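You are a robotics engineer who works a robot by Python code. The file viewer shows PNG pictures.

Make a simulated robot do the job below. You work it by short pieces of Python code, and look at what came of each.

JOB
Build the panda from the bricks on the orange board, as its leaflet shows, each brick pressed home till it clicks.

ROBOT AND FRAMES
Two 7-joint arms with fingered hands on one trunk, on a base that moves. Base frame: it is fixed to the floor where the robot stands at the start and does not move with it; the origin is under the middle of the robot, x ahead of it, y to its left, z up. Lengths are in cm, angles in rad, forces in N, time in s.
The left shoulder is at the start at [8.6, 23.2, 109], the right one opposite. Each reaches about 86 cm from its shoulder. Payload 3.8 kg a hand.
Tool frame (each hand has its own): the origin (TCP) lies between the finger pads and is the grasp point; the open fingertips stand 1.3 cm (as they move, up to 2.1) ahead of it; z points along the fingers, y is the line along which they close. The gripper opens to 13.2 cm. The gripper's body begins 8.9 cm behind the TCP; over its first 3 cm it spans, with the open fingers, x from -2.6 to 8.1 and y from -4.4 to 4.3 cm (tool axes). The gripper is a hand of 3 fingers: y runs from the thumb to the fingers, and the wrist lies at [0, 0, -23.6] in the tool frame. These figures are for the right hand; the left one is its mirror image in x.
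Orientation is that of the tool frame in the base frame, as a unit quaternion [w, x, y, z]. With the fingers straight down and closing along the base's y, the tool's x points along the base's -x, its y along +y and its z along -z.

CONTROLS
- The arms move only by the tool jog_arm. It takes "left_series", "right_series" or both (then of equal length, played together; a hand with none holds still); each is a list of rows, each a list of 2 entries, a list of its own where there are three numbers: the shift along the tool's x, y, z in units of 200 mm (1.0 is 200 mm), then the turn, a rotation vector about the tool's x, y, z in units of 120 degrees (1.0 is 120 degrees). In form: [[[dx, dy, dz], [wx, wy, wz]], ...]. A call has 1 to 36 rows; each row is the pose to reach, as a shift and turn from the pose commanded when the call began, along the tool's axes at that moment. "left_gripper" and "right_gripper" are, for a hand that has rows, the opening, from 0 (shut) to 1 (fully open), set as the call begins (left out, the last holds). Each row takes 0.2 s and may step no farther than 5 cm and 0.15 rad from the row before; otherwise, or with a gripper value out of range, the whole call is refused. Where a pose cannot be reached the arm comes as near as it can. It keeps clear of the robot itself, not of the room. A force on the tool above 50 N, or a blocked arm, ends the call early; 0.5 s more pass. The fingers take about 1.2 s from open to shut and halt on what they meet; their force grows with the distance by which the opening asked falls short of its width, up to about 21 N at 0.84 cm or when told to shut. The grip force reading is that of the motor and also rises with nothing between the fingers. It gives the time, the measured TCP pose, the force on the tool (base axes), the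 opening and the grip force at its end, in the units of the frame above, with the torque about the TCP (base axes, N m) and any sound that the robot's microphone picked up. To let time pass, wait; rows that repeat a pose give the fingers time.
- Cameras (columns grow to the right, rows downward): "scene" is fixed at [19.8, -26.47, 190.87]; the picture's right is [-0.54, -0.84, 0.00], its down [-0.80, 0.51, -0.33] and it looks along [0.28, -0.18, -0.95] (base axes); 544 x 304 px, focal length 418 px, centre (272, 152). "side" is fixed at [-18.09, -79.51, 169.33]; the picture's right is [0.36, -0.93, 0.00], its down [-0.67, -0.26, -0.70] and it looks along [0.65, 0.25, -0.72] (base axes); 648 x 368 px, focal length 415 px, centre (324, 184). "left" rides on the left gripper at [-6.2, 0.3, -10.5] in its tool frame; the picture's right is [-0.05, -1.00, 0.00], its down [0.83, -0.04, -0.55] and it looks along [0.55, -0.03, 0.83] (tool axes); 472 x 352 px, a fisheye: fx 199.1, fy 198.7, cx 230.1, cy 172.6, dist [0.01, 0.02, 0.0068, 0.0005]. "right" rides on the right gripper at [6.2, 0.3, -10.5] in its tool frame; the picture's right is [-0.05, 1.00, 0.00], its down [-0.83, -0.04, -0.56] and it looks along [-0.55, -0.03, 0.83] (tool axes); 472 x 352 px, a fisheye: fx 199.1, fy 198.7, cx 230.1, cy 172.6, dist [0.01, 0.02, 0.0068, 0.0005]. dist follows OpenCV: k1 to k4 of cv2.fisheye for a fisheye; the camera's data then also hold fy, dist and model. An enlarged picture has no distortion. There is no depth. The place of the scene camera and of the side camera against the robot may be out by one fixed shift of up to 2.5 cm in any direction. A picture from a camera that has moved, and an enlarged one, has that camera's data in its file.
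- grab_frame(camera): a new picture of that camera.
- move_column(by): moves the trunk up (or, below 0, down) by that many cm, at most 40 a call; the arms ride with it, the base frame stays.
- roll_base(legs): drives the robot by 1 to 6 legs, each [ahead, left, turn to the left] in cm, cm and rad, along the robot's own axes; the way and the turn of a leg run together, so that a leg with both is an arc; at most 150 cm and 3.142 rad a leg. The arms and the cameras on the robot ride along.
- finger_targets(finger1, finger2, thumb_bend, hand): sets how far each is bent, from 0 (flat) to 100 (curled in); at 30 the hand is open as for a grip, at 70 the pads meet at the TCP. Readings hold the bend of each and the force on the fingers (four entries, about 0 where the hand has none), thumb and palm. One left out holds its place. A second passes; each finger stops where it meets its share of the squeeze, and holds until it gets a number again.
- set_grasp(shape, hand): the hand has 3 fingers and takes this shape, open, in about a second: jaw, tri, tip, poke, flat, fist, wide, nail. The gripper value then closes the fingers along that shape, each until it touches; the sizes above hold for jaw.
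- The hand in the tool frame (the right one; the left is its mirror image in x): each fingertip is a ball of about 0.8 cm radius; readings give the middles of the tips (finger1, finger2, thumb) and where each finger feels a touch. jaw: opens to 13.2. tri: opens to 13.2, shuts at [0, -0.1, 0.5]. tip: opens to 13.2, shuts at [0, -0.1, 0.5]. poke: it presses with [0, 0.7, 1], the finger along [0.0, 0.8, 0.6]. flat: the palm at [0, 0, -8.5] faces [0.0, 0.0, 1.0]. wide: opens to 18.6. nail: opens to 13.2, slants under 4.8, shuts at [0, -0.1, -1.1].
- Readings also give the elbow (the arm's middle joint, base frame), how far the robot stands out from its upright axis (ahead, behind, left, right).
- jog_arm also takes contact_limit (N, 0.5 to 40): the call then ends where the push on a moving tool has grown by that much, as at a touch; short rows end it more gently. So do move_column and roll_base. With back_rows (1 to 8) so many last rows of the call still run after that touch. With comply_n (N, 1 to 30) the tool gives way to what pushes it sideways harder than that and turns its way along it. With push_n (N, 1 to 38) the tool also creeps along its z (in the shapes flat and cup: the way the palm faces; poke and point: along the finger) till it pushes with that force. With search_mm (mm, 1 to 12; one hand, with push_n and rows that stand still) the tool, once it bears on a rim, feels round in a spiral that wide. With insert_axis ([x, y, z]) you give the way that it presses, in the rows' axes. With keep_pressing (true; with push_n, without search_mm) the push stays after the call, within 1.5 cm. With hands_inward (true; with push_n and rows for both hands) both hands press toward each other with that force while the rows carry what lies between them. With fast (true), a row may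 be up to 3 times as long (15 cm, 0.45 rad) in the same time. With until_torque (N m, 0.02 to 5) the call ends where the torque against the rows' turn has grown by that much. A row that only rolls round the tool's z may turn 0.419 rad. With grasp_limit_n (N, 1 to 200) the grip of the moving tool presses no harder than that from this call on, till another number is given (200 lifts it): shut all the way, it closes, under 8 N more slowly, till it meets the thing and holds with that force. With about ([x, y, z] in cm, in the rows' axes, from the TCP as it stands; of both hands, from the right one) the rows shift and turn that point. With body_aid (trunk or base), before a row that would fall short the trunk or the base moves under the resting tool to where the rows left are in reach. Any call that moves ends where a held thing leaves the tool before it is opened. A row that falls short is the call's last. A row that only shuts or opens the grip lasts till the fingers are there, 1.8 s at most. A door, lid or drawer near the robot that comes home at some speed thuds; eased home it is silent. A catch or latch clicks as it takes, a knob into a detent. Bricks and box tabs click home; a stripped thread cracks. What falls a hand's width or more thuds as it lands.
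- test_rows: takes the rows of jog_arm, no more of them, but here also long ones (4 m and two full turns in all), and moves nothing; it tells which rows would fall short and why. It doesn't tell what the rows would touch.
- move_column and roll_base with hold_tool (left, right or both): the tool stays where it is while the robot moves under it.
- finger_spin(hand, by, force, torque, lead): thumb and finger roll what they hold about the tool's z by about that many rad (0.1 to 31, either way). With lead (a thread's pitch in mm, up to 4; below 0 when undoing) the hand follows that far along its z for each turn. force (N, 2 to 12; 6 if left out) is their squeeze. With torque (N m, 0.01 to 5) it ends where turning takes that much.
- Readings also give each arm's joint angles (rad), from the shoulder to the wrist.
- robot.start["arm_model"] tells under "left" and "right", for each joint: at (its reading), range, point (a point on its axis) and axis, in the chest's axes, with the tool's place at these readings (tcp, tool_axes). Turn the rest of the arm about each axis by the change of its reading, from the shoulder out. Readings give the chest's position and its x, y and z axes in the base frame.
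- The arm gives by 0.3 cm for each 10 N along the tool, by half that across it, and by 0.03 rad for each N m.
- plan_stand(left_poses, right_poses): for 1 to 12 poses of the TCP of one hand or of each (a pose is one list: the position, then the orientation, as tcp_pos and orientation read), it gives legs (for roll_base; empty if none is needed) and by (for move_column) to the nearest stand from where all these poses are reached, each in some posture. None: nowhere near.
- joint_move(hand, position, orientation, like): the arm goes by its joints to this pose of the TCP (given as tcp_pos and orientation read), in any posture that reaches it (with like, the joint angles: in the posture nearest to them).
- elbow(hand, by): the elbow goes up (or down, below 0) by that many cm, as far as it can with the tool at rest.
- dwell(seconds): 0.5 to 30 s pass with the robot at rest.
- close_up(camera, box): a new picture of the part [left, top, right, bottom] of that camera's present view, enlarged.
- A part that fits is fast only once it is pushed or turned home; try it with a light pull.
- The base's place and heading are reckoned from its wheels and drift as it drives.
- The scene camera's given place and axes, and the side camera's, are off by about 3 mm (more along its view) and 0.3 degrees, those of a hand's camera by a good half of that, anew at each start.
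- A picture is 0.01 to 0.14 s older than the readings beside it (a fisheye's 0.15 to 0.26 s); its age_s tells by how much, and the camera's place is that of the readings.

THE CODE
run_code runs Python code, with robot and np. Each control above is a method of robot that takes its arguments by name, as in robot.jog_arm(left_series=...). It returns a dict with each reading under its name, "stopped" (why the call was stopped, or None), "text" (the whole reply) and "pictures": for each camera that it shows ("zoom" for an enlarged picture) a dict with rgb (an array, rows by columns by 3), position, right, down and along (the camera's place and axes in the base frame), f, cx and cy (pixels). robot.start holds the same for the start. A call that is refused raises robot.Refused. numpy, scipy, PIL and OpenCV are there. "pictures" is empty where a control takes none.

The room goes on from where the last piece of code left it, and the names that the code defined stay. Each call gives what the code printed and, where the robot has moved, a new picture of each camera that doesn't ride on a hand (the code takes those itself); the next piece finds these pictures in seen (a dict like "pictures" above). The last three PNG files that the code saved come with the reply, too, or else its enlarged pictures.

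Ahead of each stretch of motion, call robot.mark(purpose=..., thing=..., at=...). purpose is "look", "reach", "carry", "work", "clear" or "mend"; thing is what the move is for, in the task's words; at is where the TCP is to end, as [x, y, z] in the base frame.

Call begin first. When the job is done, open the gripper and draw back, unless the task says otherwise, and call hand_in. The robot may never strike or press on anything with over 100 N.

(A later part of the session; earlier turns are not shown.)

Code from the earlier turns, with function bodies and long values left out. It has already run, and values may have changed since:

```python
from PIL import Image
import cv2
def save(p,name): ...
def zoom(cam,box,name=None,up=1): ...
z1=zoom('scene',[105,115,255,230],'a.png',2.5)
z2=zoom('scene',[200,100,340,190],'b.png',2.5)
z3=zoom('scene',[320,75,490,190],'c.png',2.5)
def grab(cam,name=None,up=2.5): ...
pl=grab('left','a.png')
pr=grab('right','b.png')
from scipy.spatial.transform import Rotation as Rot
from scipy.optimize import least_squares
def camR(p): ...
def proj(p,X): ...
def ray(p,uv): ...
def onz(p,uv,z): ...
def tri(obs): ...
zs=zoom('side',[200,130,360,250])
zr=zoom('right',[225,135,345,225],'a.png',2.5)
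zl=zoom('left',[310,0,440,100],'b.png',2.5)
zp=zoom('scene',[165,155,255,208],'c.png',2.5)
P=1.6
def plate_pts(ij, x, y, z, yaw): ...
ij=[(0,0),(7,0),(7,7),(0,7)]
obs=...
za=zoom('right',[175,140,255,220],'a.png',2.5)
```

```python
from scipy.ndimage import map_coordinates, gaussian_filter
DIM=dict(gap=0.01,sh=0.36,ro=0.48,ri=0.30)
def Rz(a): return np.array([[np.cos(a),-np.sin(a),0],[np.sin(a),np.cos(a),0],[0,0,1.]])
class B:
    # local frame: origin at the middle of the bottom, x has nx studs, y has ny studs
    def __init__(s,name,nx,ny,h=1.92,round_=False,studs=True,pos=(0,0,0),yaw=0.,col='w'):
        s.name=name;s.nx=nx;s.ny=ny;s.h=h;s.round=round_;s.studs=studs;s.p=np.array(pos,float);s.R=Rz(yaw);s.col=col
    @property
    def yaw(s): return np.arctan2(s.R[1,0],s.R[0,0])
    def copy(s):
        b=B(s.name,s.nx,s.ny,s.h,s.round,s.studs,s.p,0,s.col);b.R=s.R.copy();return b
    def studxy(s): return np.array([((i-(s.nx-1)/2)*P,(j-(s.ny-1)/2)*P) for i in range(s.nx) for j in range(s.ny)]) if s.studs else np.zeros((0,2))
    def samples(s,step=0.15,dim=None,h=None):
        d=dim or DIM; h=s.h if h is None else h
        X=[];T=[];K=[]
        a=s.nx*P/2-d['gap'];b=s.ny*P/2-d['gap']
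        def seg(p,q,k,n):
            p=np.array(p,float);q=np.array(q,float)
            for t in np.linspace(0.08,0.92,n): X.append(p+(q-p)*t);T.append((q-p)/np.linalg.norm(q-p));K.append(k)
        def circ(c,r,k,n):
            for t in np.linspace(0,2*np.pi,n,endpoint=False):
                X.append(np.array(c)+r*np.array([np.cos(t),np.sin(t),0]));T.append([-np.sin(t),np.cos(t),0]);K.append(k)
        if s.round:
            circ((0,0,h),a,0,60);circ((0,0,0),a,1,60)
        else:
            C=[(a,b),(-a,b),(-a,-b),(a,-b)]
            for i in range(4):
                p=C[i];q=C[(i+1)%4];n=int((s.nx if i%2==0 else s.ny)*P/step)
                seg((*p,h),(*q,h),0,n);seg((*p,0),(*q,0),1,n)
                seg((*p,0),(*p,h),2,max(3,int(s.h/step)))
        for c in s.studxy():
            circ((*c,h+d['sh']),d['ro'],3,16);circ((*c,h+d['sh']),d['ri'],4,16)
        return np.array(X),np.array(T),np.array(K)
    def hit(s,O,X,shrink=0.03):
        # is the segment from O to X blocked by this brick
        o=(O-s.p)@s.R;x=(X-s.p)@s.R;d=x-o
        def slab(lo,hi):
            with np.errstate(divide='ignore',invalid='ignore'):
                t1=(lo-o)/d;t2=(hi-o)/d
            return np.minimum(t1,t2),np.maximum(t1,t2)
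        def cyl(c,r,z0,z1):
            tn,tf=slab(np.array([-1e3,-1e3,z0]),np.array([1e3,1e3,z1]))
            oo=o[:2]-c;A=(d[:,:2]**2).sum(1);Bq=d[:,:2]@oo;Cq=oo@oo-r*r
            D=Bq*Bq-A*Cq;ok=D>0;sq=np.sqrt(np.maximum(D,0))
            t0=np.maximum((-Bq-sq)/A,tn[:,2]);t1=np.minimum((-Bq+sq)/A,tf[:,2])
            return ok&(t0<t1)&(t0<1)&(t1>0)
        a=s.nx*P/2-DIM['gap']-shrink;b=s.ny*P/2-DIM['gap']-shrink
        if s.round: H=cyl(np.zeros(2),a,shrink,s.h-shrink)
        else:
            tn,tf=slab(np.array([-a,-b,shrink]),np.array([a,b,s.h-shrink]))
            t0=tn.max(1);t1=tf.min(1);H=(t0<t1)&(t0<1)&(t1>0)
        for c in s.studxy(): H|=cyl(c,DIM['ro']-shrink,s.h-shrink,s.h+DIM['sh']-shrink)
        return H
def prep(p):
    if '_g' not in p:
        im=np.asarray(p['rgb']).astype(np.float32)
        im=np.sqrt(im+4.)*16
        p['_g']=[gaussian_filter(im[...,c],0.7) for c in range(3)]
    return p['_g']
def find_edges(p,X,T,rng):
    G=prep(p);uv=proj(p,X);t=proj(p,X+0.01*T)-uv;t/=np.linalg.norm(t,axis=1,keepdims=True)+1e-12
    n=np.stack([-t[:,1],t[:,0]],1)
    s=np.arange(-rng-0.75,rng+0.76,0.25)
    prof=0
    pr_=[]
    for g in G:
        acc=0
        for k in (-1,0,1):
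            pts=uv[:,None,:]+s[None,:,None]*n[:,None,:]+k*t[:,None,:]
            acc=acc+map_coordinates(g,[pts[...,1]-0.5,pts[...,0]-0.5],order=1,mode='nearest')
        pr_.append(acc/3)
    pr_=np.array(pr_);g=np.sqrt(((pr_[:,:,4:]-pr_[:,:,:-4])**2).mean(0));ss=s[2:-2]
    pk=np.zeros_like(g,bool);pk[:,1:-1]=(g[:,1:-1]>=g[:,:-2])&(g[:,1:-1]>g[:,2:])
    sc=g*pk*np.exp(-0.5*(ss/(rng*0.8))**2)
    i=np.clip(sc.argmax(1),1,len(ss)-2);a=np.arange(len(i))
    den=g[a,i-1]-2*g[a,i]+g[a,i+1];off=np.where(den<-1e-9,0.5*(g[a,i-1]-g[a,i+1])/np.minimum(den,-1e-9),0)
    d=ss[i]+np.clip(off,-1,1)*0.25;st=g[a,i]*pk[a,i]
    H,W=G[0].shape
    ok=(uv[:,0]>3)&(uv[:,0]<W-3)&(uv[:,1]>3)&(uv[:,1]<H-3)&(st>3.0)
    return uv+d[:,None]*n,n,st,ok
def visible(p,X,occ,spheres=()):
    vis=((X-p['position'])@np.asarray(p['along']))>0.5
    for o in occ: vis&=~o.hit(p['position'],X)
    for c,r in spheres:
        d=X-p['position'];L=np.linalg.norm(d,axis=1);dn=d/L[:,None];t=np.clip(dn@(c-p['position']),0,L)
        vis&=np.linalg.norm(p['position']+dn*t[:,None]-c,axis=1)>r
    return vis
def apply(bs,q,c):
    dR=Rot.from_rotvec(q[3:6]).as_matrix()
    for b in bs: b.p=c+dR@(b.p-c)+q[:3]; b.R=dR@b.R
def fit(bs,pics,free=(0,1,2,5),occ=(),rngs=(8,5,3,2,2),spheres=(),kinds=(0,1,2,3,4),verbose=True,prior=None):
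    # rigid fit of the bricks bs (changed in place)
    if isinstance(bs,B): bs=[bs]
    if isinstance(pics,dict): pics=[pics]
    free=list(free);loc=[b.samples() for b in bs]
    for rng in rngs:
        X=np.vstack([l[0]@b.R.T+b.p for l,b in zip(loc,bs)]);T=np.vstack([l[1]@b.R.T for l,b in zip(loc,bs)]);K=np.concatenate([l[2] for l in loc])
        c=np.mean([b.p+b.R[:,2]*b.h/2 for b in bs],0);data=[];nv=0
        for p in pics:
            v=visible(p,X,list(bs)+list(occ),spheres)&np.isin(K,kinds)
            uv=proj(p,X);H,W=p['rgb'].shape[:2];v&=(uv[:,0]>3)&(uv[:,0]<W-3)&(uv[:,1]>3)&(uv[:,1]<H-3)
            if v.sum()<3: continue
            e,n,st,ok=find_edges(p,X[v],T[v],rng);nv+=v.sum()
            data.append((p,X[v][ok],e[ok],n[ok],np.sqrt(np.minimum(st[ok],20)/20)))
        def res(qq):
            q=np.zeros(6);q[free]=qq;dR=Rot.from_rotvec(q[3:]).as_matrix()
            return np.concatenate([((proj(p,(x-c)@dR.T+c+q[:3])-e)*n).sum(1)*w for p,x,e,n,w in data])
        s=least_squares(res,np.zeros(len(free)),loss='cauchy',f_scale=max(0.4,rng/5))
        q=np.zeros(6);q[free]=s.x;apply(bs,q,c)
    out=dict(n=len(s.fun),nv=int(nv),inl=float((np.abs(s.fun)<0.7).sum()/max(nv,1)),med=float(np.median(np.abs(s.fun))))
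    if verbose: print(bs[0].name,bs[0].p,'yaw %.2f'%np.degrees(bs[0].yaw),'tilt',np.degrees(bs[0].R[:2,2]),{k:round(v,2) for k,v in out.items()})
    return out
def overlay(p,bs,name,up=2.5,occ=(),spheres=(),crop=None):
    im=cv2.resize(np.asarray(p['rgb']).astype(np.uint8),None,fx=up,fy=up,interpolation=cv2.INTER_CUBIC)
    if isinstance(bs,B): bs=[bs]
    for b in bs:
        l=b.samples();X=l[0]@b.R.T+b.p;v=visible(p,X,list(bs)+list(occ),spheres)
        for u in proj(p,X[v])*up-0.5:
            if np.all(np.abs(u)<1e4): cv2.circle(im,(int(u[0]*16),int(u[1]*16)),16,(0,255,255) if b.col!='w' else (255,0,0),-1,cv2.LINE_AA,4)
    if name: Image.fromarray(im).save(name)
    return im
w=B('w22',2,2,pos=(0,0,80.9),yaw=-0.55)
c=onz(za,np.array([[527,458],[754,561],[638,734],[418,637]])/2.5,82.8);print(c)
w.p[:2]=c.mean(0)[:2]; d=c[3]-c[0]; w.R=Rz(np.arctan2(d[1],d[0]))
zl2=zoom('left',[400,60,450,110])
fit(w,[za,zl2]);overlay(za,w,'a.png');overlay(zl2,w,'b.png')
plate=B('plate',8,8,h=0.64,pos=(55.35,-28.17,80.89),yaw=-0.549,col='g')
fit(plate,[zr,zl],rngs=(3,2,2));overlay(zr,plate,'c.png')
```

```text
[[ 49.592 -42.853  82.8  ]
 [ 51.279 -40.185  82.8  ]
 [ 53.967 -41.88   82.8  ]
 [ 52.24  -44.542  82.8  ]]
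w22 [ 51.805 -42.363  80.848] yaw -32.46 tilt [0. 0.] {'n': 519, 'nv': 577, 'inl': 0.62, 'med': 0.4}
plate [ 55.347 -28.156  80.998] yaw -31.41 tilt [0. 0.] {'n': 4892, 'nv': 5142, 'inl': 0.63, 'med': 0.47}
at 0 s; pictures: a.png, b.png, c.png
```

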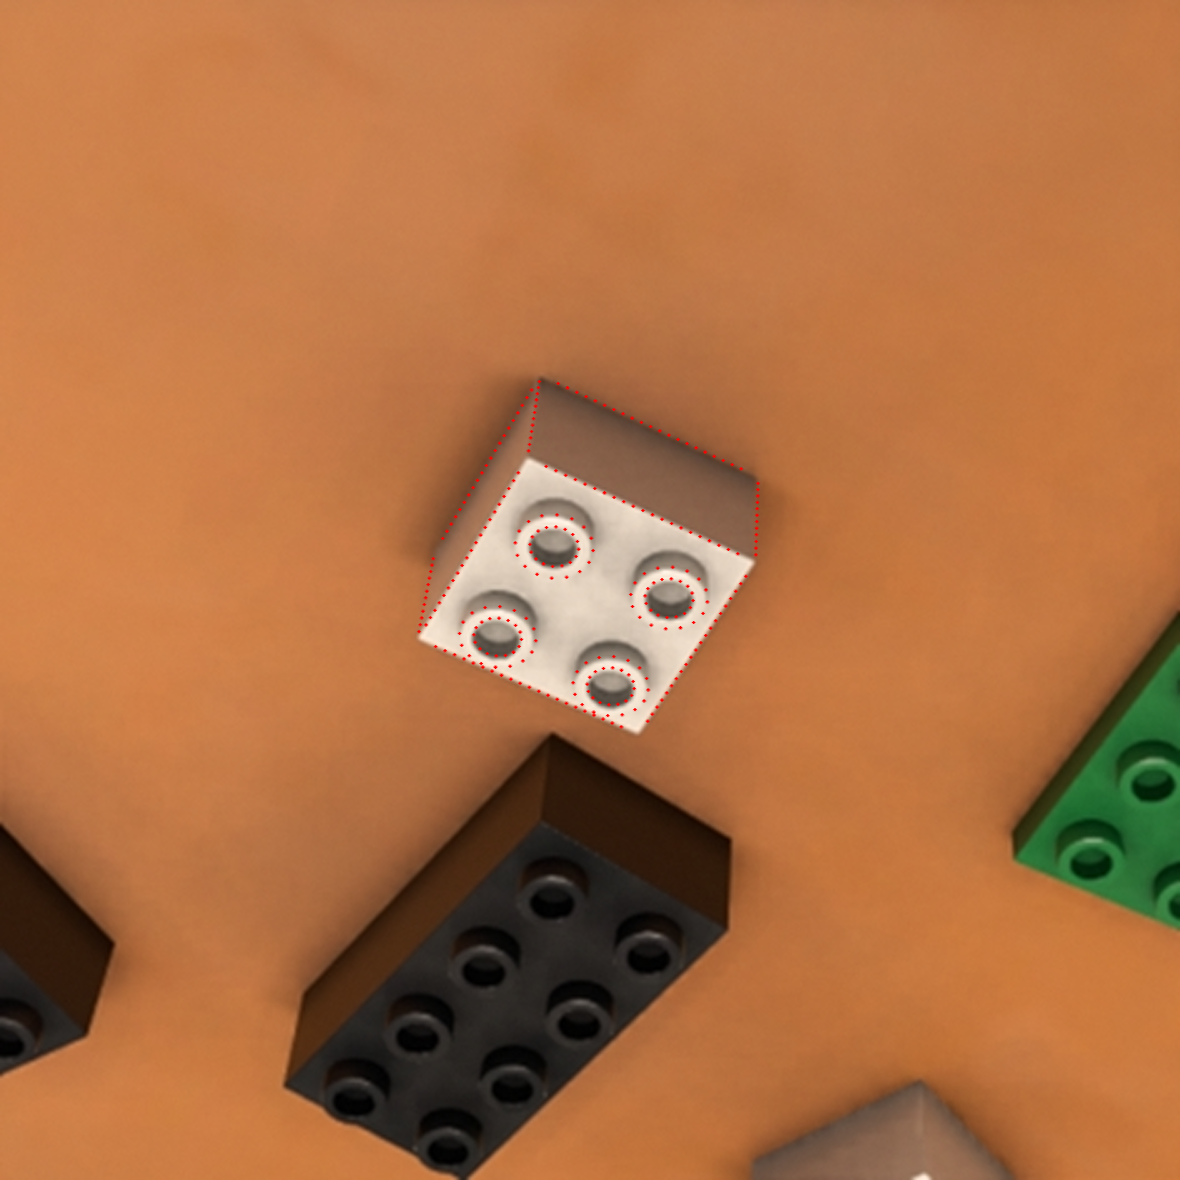

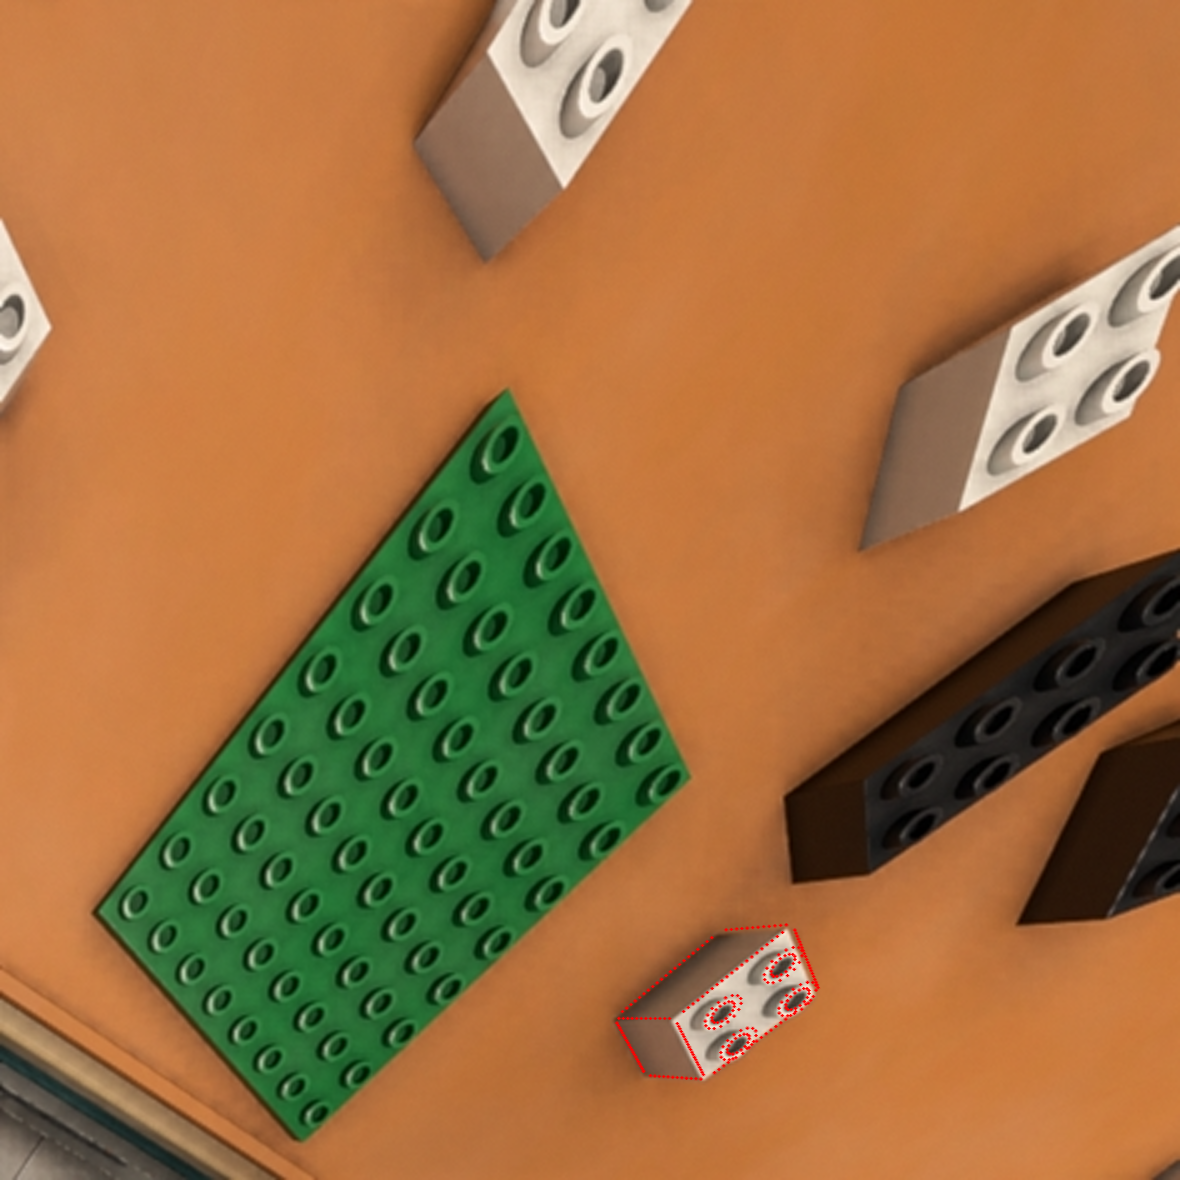

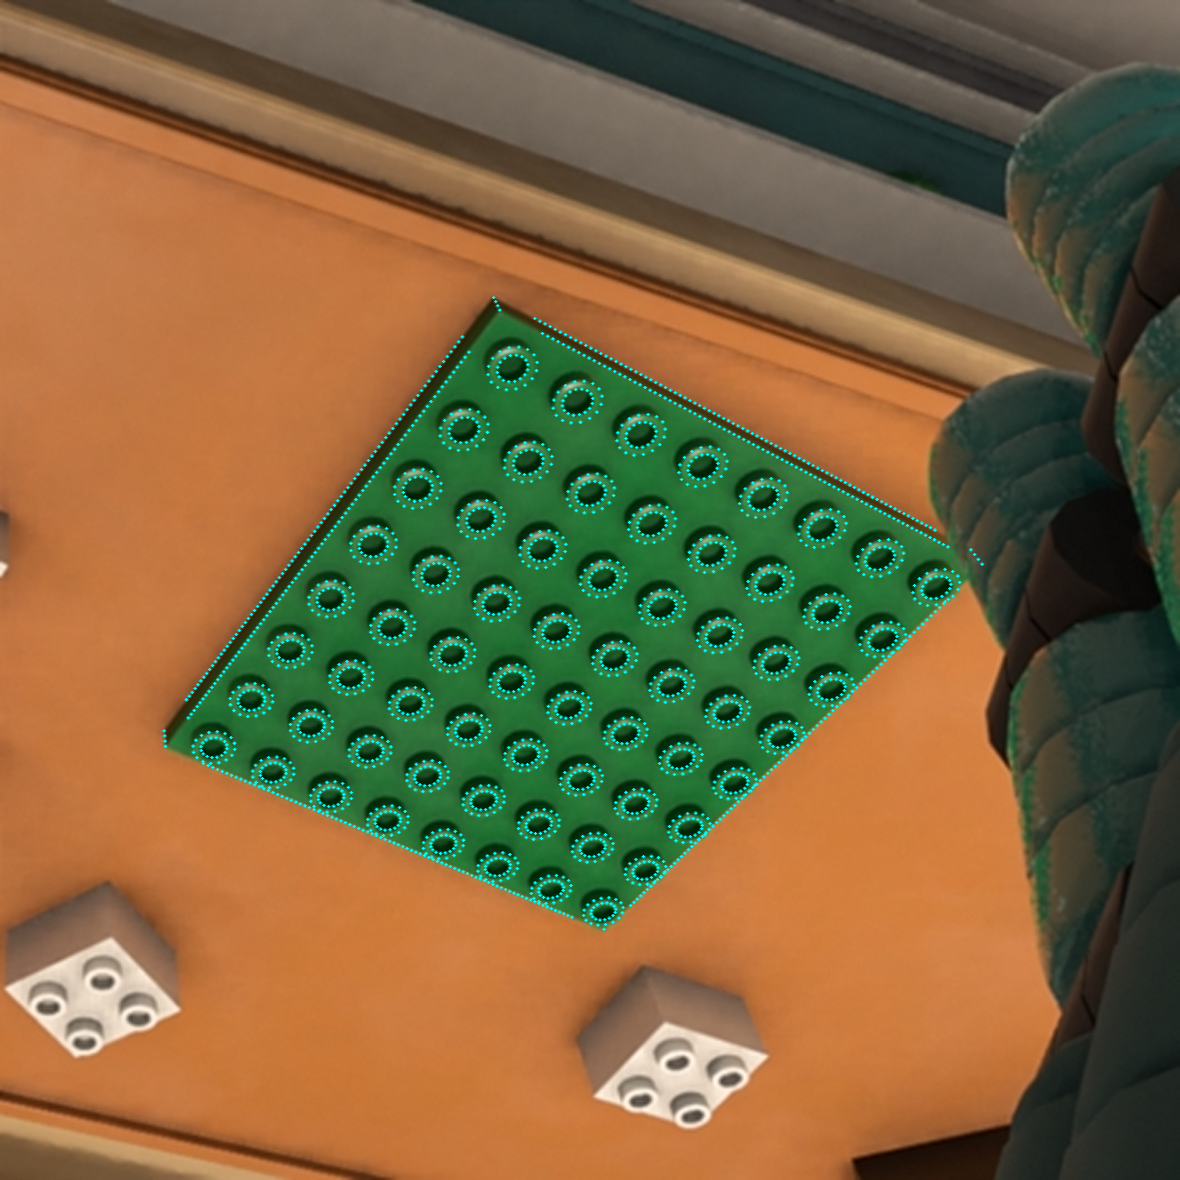

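```python
def fitdims(b,pics,keys=('gap','sh','ro','ri','h'),free=(0,1,2,5)):
    d=dict(DIM,h=b.h);b=b.copy();free=list(free)
    for it in range(4):
        X,T,K=b.samples(dim=d,h=d['h']);Xw=X@b.R.T+b.p;Tw=T@b.R.T;data=[]
        for p in pics:
            v=visible(p,Xw,[b]);e,n,st,ok=find_edges(p,Xw,Tw,2.0);ok&=v;data.append((p,ok,e,n))
        def res(qq):
            q=np.zeros(6);q[free]=qq[:len(free)];dd=dict(d);dd.update(zip(keys,qq[len(free):]))
            x=b.samples(dim=dd,h=dd['h'])[0]@(Rot.from_rotvec(q[3:]).as_matrix()@b.R).T+b.p+q[:3]
            return np.concatenate([((proj(p,x[ok])-e[ok])*n[ok]).sum(1) for p,ok,e,n in data])
        s=least_squares(res,np.r_[np.zeros(len(free)),[d[k] for k in keys]],loss='cauchy',f_scale=0.4)
        q=np.zeros(6);q[free]=s.x[:len(free)];apply([b],q,b.p.copy());d.update(zip(keys,s.x[len(free):]))
    print(b.p,np.degrees(b.yaw),{k:round(float(v),3) for k,v in d.items()},np.median(np.abs(s.fun)))
za2=zoom('right',[190,155,240,205])
fitdims(w,[za2]);fitdims(w,[za])
fitdims(plate,[zr],keys=('sh','h','gap','ri'))
fitdims(plate,[zl],keys=('sh','h','gap','ri'))
```

```text
[ 51.617 -42.332  81.118] -32.419540075667115 {'gap': 0.025, 'sh': 0.413, 'ro': 0.461, 'ri': 0.291, 'h': 1.897} 0.1618435158754308
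[ 51.592 -42.323  81.175] -32.489513327649725 {'gap': 0.025, 'sh': 0.408, 'ro': 0.459, 'ri': 0.287, 'h': 1.879} 0.14256163656461496
[ 55.238 -28.212  81.197] -31.382070003701497 {'gap': 0.025, 'sh': 0.431, 'ro': 0.48, 'ri': 0.277, 'h': 0.539} 0.16167497059170682
[ 55.375 -28.362  80.734] -31.38176346644445 {'gap': 0.015, 'sh': 0.426, 'ro': 0.48, 'ri': 0.276, 'h': 0.543} 0.23817521256187926
at 0 s; pictures: 027_zoom.png
```

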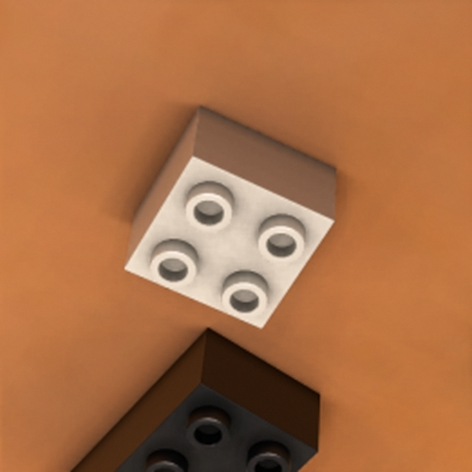

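```python
DIM.update(gap=0.022,sh=0.43,ro=0.47,ri=0.285)
plate.h=0.6
fit(plate,[zr,zl],rngs=(3,2,2))
ZT=81.0
SH=np.array([0.,0,0])
def corr(p,cal):
    q=dict(p);dR=Rot.from_rotvec(cal[3:]).as_matrix();q['position']=np.array(p['position'])+cal[:3]
    for k in ('right','down','along'): q[k]=dR@np.array(p[k])
    return q
ps=plate.copy();ps.p[:2]=[53.9,-27.9];ps.p[2]=81.0
c=onz(zp,obs['scene'][1],ps.p[2]+0.6+0.43);ps.p[:2]=c.mean(0)[:2]
fit(ps,[zp],rngs=(3,2,2))
# first and last stud (diagonal) of each brick, in the enlarged scene pictures
L=[('k24a',4,2,z1,(291,249),(401,188),(374,163)),
('w24a',4,2,z1,(371,570),(437,459),(399,454)),
('w22a',2,2,z1,(610,211),(650,244),(650,208)),
('w22b',2,2,z2,(297,250),(317,310),(339,269)),
('k24b',4,2,z2,(496,400),(570,274),(522,267)),
('k23a',3,2,z2,(736,199),(795,283),(819,244)),
('w23a',3,2,z3,(266,214),(322,273),(336,243)),
('w23b',3,2,z3,(294,364),(378,367),(361,336)),
('w23c',3,2,z3,(504,271),(588,271),(568,241)),
('w24b',4,2,z3,(584,428),(693,394),(667,366)),
('w22d',2,2,z3,(923,282),(934,330),(955,304)),
('k23b',3,2,z3,(918,411),(997,450),(995,415)),
('k22a',2,2,z3,(333,623),(386,643),(368,608)),
('k22b',2,2,z3,(476,578),(491,628),(511,597)),
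('k22c',2,2,z3,(629,569),(660,614),(668,580)),
('r1',2,2,z3,(286,510),(328,541),(324,507)),
('r2',2,2,z3,(418,121),(464,150),(454,118)),
('r3',2,2,z3,(680,139),(729,159),(712,127)),
('r4',2,2,z3,(793,480),(838,512),(831,475)),
('p26',6,2,z3,(784,165),(969,151),(953,117)),
('t12',2,1,z2,(1058,106),(1130,175),(1086,184))]
ZS=ps.p[2]
SB={}
for n,nx,ny,pic,a,b,c in L:
    h=0.64 if n in('p26','t12') else 1.92
    A,Bq,C=onz(pic,np.array([a,b,c])/2.5,81.0+h+(0.43 if n!='t12' else 0))
    d=C-A;m=(A+Bq)/2
    SB[n]=B(n,nx,ny,h,n[0]=='r',n!='t12',(m[0],m[1],81.0),np.arctan2(d[1],d[0]),'w' if n[0]=='w' else 'k')
def zoom_at(cam,X,half,base=None):
    p=base or robot.grab_frame(camera=cam)['pictures'][cam]
    u=proj(p,X);H,W=p['rgb'].shape[:2]
    hy=half if cam in('left','right') else half*H/W
    x0=int(np.clip(u[0]-half,0,W-2*half));y0=int(np.clip(u[1]-hy,0,H-2*hy))
    return zoom(cam,[x0,y0,int(x0+2*half),int(y0+2*hy)])
S0=robot.start['pictures']['scene'];D0=robot.start['pictures']['side']
SP={};tiles=[]
for n,b in SB.items():
    z=zoom_at('scene',b.p+[0,0,1],45,S0);SP[n]=z
    fit(b,z,free=(0,1,5),rngs=(4,3,2,2))
    im=overlay(z,b,None,up=2);u=(proj(z,b.p+[0,0,1])*2).astype(int);im=np.pad(im,((200,200),(200,200),(0,0)))
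    tiles.append(im[u[1]+200-110:u[1]+200+110,u[0]+200-110:u[0]+200+110])
def sheet(tiles,name,nc=6):
    t=list(tiles)+[np.zeros_like(tiles[0])]*(-len(tiles)%nc)
    Image.fromarray(np.vstack([np.hstack(t[i:i+nc]) for i in range(0,len(t),nc)])).save(name)
sheet(tiles,'a.png')
```

```text
plate [ 55.33  -28.166  81.008] yaw -31.38 tilt [0. 0.] {'n': 4853, 'nv': 5125, 'inl': 0.76, 'med': 0.33}
plate [ 54.121 -28.106  79.691] yaw -31.62 tilt [0. 0.] {'n': 2551, 'nv': 2571, 'inl': 0.76, 'med': 0.31}
k24a [ 73.149 -14.284  81.   ] yaw -72.35 tilt [0. 0.] {'n': 456, 'nv': 484, 'inl': 0.52, 'med': 0.65}
w24a [ 60.545 -10.612  81.   ] yaw -39.67 tilt [0. 0.] {'n': 463, 'nv': 482, 'inl': 0.74, 'med': 0.47}
w22a [ 66.377 -23.965  81.   ] yaw -116.79 tilt [0. 0.] {'n': 275, 'nv': 291, 'inl': 0.86, 'med': 0.36}
w22b [ 62.652 -38.702  81.   ] yaw -148.60 tilt [0. 0.] {'n': 271, 'nv': 290, 'inl': 0.91, 'med': 0.35}
k24b [ 56.967 -43.905  81.   ] yaw -41.78 tilt [0. 0.] {'n': 474, 'nv': 482, 'inl': 0.72, 'med': 0.39}
k23a [ 55.739 -52.131  81.   ] yaw -153.40 tilt [0. 0.] {'n': 378, 'nv': 388, 'inl': 0.68, 'med': 0.41}
w23a [ 49.833 -70.674  81.   ] yaw -147.46 tilt [0. 0.] {'n': 381, 'nv': 394, 'inl': 0.93, 'med': 0.28}
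w23b [ 44.333 -68.9    81.   ] yaw -98.41 tilt [0. 0.] {'n': 370, 'nv': 387, 'inl': 0.94, 'med': 0.32}
w23c [ 43.023 -78.958  81.   ] yaw -95.98 tilt [0. 0.] {'n': 370, 'nv': 387, 'inl': 0.93, 'med': 0.28}
w24b [ 35.872 -78.295  81.   ] yaw -85.64 tilt [0. 0.] {'n': 466, 'nv': 482, 'inl': 0.9, 'med': 0.28}
w22d [ 33.015 -91.629  81.   ] yaw -164.61 tilt [0. 0.] {'n': 284, 'nv': 294, 'inl': 0.84, 'med': 0.26}
k23b [ 28.037 -88.995  81.   ] yaw -127.03 tilt [0. 0.] {'n': 349, 'nv': 387, 'inl': 0.62, 'med': 0.43}
k22a [ 34.387 -62.763  81.   ] yaw -98.55 tilt [0. 0.] {'n': 289, 'nv': 291, 'inl': 0.73, 'med': 0.4}
k22b [ 32.656 -67.775  81.   ] yaw -157.82 tilt [0. 0.] {'n': 295, 'nv': 295, 'inl': 0.79, 'med': 0.34}
k22c [ 29.526 -73.59   81.   ] yaw -141.03 tilt [0. 0.] {'n': 288, 'nv': 291, 'inl': 0.74, 'med': 0.38}
r1 [ 39.247 -63.655  81.   ] yaw -118.89 tilt [0. 0.] {'n': 213, 'nv': 214, 'inl': 0.7, 'med': 0.4}
r2 [ 50.584 -79.004  81.   ] yaw -115.12 tilt [0. 0.] {'n': 207, 'nv': 213, 'inl': 0.74, 'med': 0.37}
r3 [ 43.912 -88.252  81.   ] yaw -101.11 tilt [0. 0.] {'n': 196, 'nv': 213, 'inl': 0.71, 'med': 0.38}
r4 [ 29.026 -82.114  81.   ] yaw -117.44 tilt [0. 0.] {'n': 200, 'nv': 213, 'inl': 0.67, 'med': 0.44}
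p26 [ 39.787 -95.061  81.   ] yaw -105.96 tilt [0. 0.] {'n': 580, 'nv': 652, 'inl': 0.67, 'med': 0.41}
t12 [ 53.395 -63.903  81.   ] yaw 163.94 tilt [0. 0.] {'n': 106, 'nv': 106, 'inl': 0.8, 'med': 0.4}
at 0 s; pictures: a.png
```

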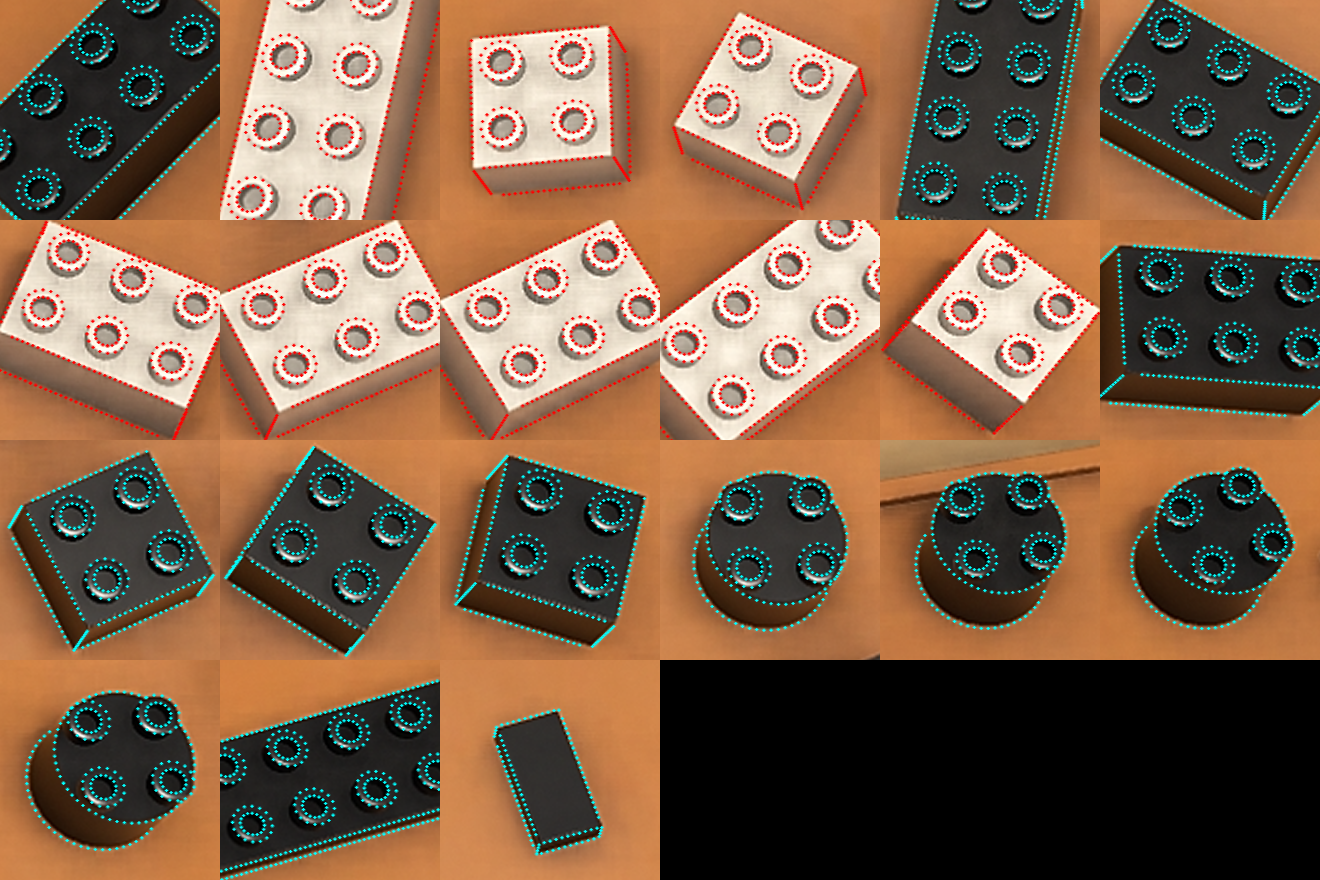

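```python
def fitcam(bs,pics,cal0,rngs=(4,3,2,2),occ=(),wprior=(2,2,2,300,300,300)):
    cal=np.array(cal0,float)
    for rng in rngs:
        data=[]
        for p0 in pics:
            p=corr(p0,cal);prep(p0);p['_g']=p0['_g']
            for b in bs:
                l=b.samples();X=l[0]@b.R.T+b.p;T=l[1]@b.R.T
                uv=proj(p,X);H,W=p['rgb'].shape[:2];v=(uv[:,0]>3)&(uv[:,0]<W-3)&(uv[:,1]>3)&(uv[:,1]<H-3)
                if v.sum()<20: continue
                v&=visible(p,X,[b]+list(occ))
                if v.sum()<20: continue
                e,n,st,ok=find_edges(p,X[v],T[v],rng);data.append((p0,X[v][ok],e[ok],n[ok]))
        def res(c): return np.concatenate([((proj(corr(p,c),x)-e)*n).sum(1) for p,x,e,n in data]+[(c-cal0)*np.array(wprior)])
        s=least_squares(res,cal,loss='cauchy',f_scale=max(0.4,rng/5),x_scale=[1,1,1,.01,.01,.01]);cal=s.x
    print('cal',cal[:3],np.degrees(cal[3:]),np.median(np.abs(s.fun)))
    return cal
HB={}
for n in ['k22a','k22b','k22c','r1','w23b','w24b','k23a','k24b','w22b','w22a','w23c']:
    b=SB[n].copy();b.p[:2]+=[1.55,-0.05]
    # first guess of the shift grows with the distance from under the camera
    b.p[:2]+=(SB[n].p[:2]-np.array([54.,-28]))*0.008
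    z=zoom_at('right',b.p+[0,0,1],32,pr)
    o=fit(b,z,free=(0,1,5),rngs=(12,8,5,3,2,2));print('   diff',b.p-SB[n].p,np.degrees(b.yaw-SB[n].yaw))
    if o['inl']>0.55: HB[n]=b
```

```text
k22a [ 35.864 -63.352  81.   ] yaw -98.62 tilt [0. 0.] {'n': 273, 'nv': 286, 'inl': 0.81, 'med': 0.25}
   diff [ 1.477 -0.59   0.   ] -0.07135140610528928
k22b [ 34.138 -68.411  81.   ] yaw -157.32 tilt [0. 0.] {'n': 271, 'nv': 282, 'inl': 0.83, 'med': 0.22}
   diff [ 1.482 -0.637  0.   ] 0.4943749337509967
k22c [ 31.025 -74.314  81.   ] yaw -140.46 tilt [0. 0.] {'n': 274, 'nv': 280, 'inl': 0.81, 'med': 0.43}
   diff [ 1.498 -0.724  0.   ] 0.5694690481523534
r1 [ 40.776 -64.242  81.   ] yaw -118.63 tilt [0. 0.] {'n': 194, 'nv': 206, 'inl': 0.75, 'med': 0.31}
   diff [ 1.53  -0.587  0.   ] 0.25544482797620216
w23b [ 45.98  -69.542  81.   ] yaw -98.21 tilt [0. 0.] {'n': 364, 'nv': 378, 'inl': 0.94, 'med': 0.18}
   diff [ 1.646 -0.642  0.   ] 0.20146964461339328
w24b [ 37.444 -79.034  81.   ] yaw -85.43 tilt [0. 0.] {'n': 456, 'nv': 470, 'inl': 0.86, 'med': 0.28}
   diff [ 1.572 -0.739  0.   ] 0.2128861704915845
k23a [ 57.467 -52.553  81.   ] yaw -153.28 tilt [0. 0.] {'n': 356, 'nv': 379, 'inl': 0.76, 'med': 0.22}
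   diff [ 1.728 -0.422  0.   ] 0.11950191295280647
k24b [ 58.688 -44.213  81.   ] yaw -41.50 tilt [0. 0.] {'n': 437, 'nv': 475, 'inl': 0.74, 'med': 0.2}
   diff [ 1.721 -0.308  0.   ] 0.2761606812574683
w22b [ 64.466 -38.92   81.   ] yaw -148.44 tilt [0. 0.] {'n': 262, 'nv': 283, 'inl': 0.9, 'med': 0.21}
   diff [ 1.814 -0.218  0.   ] 0.1528463578264952
w22a [ 68.192 -23.958  81.   ] yaw -116.66 tilt [0. 0.] {'n': 262, 'nv': 276, 'inl': 0.92, 'med': 0.21}
   diff [1.815 0.008 0.   ] 0.12347390997334527
w23c [ 44.692 -79.705  81.   ] yaw -95.81 tilt [0. 0.] {'n': 356, 'nv': 375, 'inl': 0.92, 'med': 0.22}
   diff [ 1.669 -0.747  0.   ] 0.1686549107867153
at 0 s; pictures: 057_zoom.png, 058_zoom.png, 059_zoom.png
```

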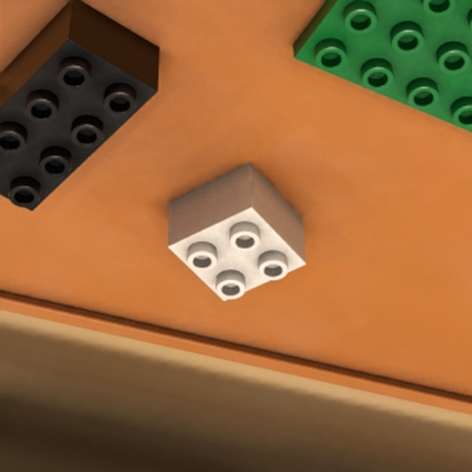

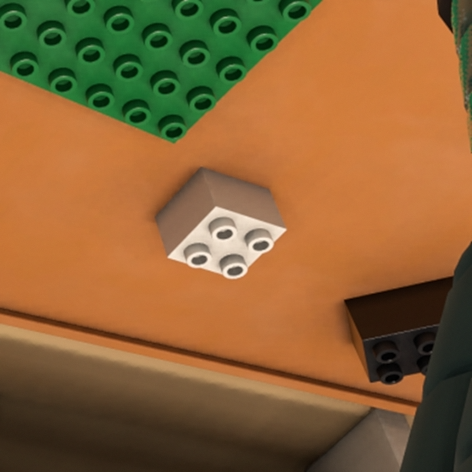

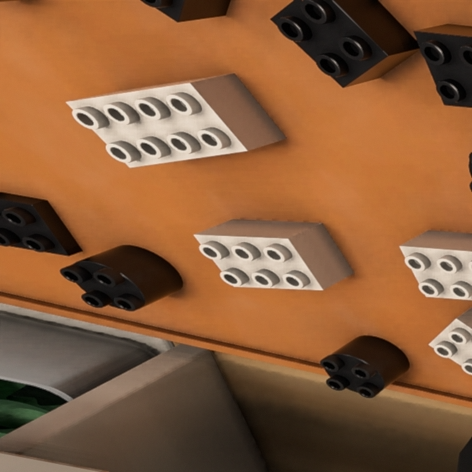

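```python
def res(c):
    out=[]
    for n in HB:
        out.append(proj(corr(S0,c),HB[n].p+[0,0,2])-proj(S0,SB[n].p+[0,0,2]))
    return np.r_[np.ravel(out),c[3:]*30]
s=least_squares(res,np.zeros(6));print(s.x,np.abs(s.fun).max())
CAL={'scene':s.x}
CAL['scene']=fitcam(list(HB.values())+[plate],[SP[n] for n in HB]+[zp],s.x,rngs=(2,2))
W_={}
for n,b0 in SB.items():
    b=b0.copy();b.p[:2]=onz(corr(S0,CAL['scene']),proj(S0,b0.p+[0,0,2]),83.0)[:2]
    fit(b,corr(SP[n],CAL['scene']),free=(0,1,5),rngs=(3,2,2),verbose=False);W_[n]=b
w.p[2]=81.0;fit(w,za2,free=(0,1,5));w.name='w22c';W_['w22c']=w
zz=[zoom_at('side',W_[n].p,54,D0) for n in ['w22c','t12','w23b','w22d','k22b']]
CAL['side']=fitcam(list(W_.values()),zz,np.r_[CAL['scene'][:3],0,0,0],rngs=(12,8,5,3,2,2),wprior=(1,1,1,50,50,50))
SC=corr(S0,CAL['scene']);SD=corr(D0,CAL['side'])
Image.fromarray(overlay(corr(zz[2],CAL['side']),list(W_.values()),None,up=2)).save('a.png')
# board corners
bc=[onz(corr(z1,CAL['scene']),np.array(u)/2.5,81.5) for u in [(258,747),(227,111)]]+[onz(corr(z3,CAL['scene']),np.array(u)/2.5,81.5) for u in [(965,17),(1168,597)]]
print(np.array(bc))
ex=(bc[3]-bc[0]);ex/=np.linalg.norm(ex);print('board dir',np.degrees(np.arctan2(ex[1],ex[0])),np.linalg.norm(bc[3]-bc[0]),np.linalg.norm(bc[1]-bc[0]))
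ey=np.array([-ex[1],ex[0],0])
def tb(X): X=np.asarray(X)-bc[0]; return np.array([X@ex,X@ey,X[2]+bc[0][2]])
for n,b in W_.items(): print(n,b.p,round(np.degrees(b.yaw),1),tb(b.p))
print('plate',tb(plate.p),'robot',tb([0,0,0]))
# leaflet corners
print('leaflet bottom left',tb(tri([(SC,(98,112)),(SD,(244,95))])[0]),tri([(SC,(98,112)),(SD,(244,95))])[1])
print('leaflet bottom right',tb(tri([(SC,(257,86)),(SD,(339,150))])[0]),tri([(SC,(257,86)),(SD,(339,150))])[1])
print('basket bottom right',tb(tri([(SC,(414,62)),(SD,(475,233))])[0]),tri([(SC,(414,62)),(SD,(475,233))])[1])
z=zoom('side',[200,0,600,300],'b.png',2.2)
z=zoom('scene',[0,0,544,304],'c.png',2.5)
```

```text
[ 0.849 -0.467  1.319  0.002 -0.003  0.004] 0.11050043996464429
cal [ 0.259 -0.557  1.205] [ 0.159 -0.461  0.282] 0.2573920702071638
w22 [ 51.683 -42.345  81.   ] yaw -32.42 tilt [0. 0.] {'n': 270, 'nv': 290, 'inl': 0.86, 'med': 0.22}
cal [ 0.144 -0.538  1.605] [ 0.012 -0.036 -0.033] 0.2400298863456467
[[  57.387   -1.005   81.5  ]
 [  83.124  -11.669   81.5  ]
 [  44.958 -104.111   81.5  ]
 [  19.269  -93.353   81.5  ]]
board dir -112.42923767517091 99.90571929869702 27.858304453205953
k24a [ 75.047 -14.063  81.   ] -72.0 [ 5.332 21.306 81.   ]
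w24a [ 62.199 -10.432  81.   ] -39.3 [ 6.877  8.045 81.   ]
w22a [ 68.187 -23.948  81.   ] -116.6 [17.086 18.737 81.   ]
w22b [ 64.453 -38.913  81.   ] -148.4 [32.344 20.994 81.   ]
k24b [ 58.694 -44.208  81.   ] -41.5 [39.436 17.691 81.   ]
k23a [ 57.474 -52.552  81.   ] -153.3 [47.614 19.747 81.   ]
w23a [ 51.556 -71.323  81.   ] -147.4 [67.223 21.439 81.   ]
w23b [ 45.973 -69.537  81.   ] -98.3 [67.702 15.597 81.   ]
w23c [ 44.689 -79.703  81.   ] -95.8 [77.589 18.288 81.   ]
w24b [ 37.442 -79.042  81.   ] -85.4 [79.744 11.338 81.   ]
w22d [ 34.611 -92.5    81.   ] -164.4 [93.264 13.856 81.   ]
k23b [ 29.569 -89.85   81.   ] -126.9 [92.738  8.184 81.   ]
k22a [ 35.866 -63.359  81.   ] -98.6 [65.848  3.898 81.   ]
k22b [ 34.143 -68.422  81.   ] -157.5 [71.185  4.237 81.   ]
k22c [ 31.005 -74.297  81.   ] -140.6 [77.813  3.578 81.   ]
r1 [ 40.798 -64.248  81.   ] -118.7 [64.788  8.795 81.   ]
r2 [ 52.355 -79.748  81.   ] -115.1 [74.706 25.392 81.   ]
r3 [ 45.634 -89.093  81.   ] -101.0 [85.909 22.745 81.   ]
r4 [ 30.535 -82.906  81.   ] -117.3 [85.95   6.428 81.   ]
p26 [ 41.504 -95.964  81.   ] -105.8 [93.836 21.549 81.   ]
t12 [ 55.142 -64.452  81.   ] 164.9 [59.504 22.132 81.   ]
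w22c [ 51.683 -42.345  81.   ] -32.4 [40.389 10.5   81.   ]
plate [25.891  8.461 81.008] robot [ 20.966 -53.429   0.   ]
leaflet bottom left [-0.04  29.383 90.934] [0.3363031632294798, 0.3363031632294655]
leaflet bottom right [42.918 29.449 91.754] [0.09007723080381316, 0.0900772308037933]
basket bottom right [86.558 29.209 91.851] [0.022033265657224584, 0.022033265657253505]
at 0 s; pictures: a.png, b.png, c.png
```

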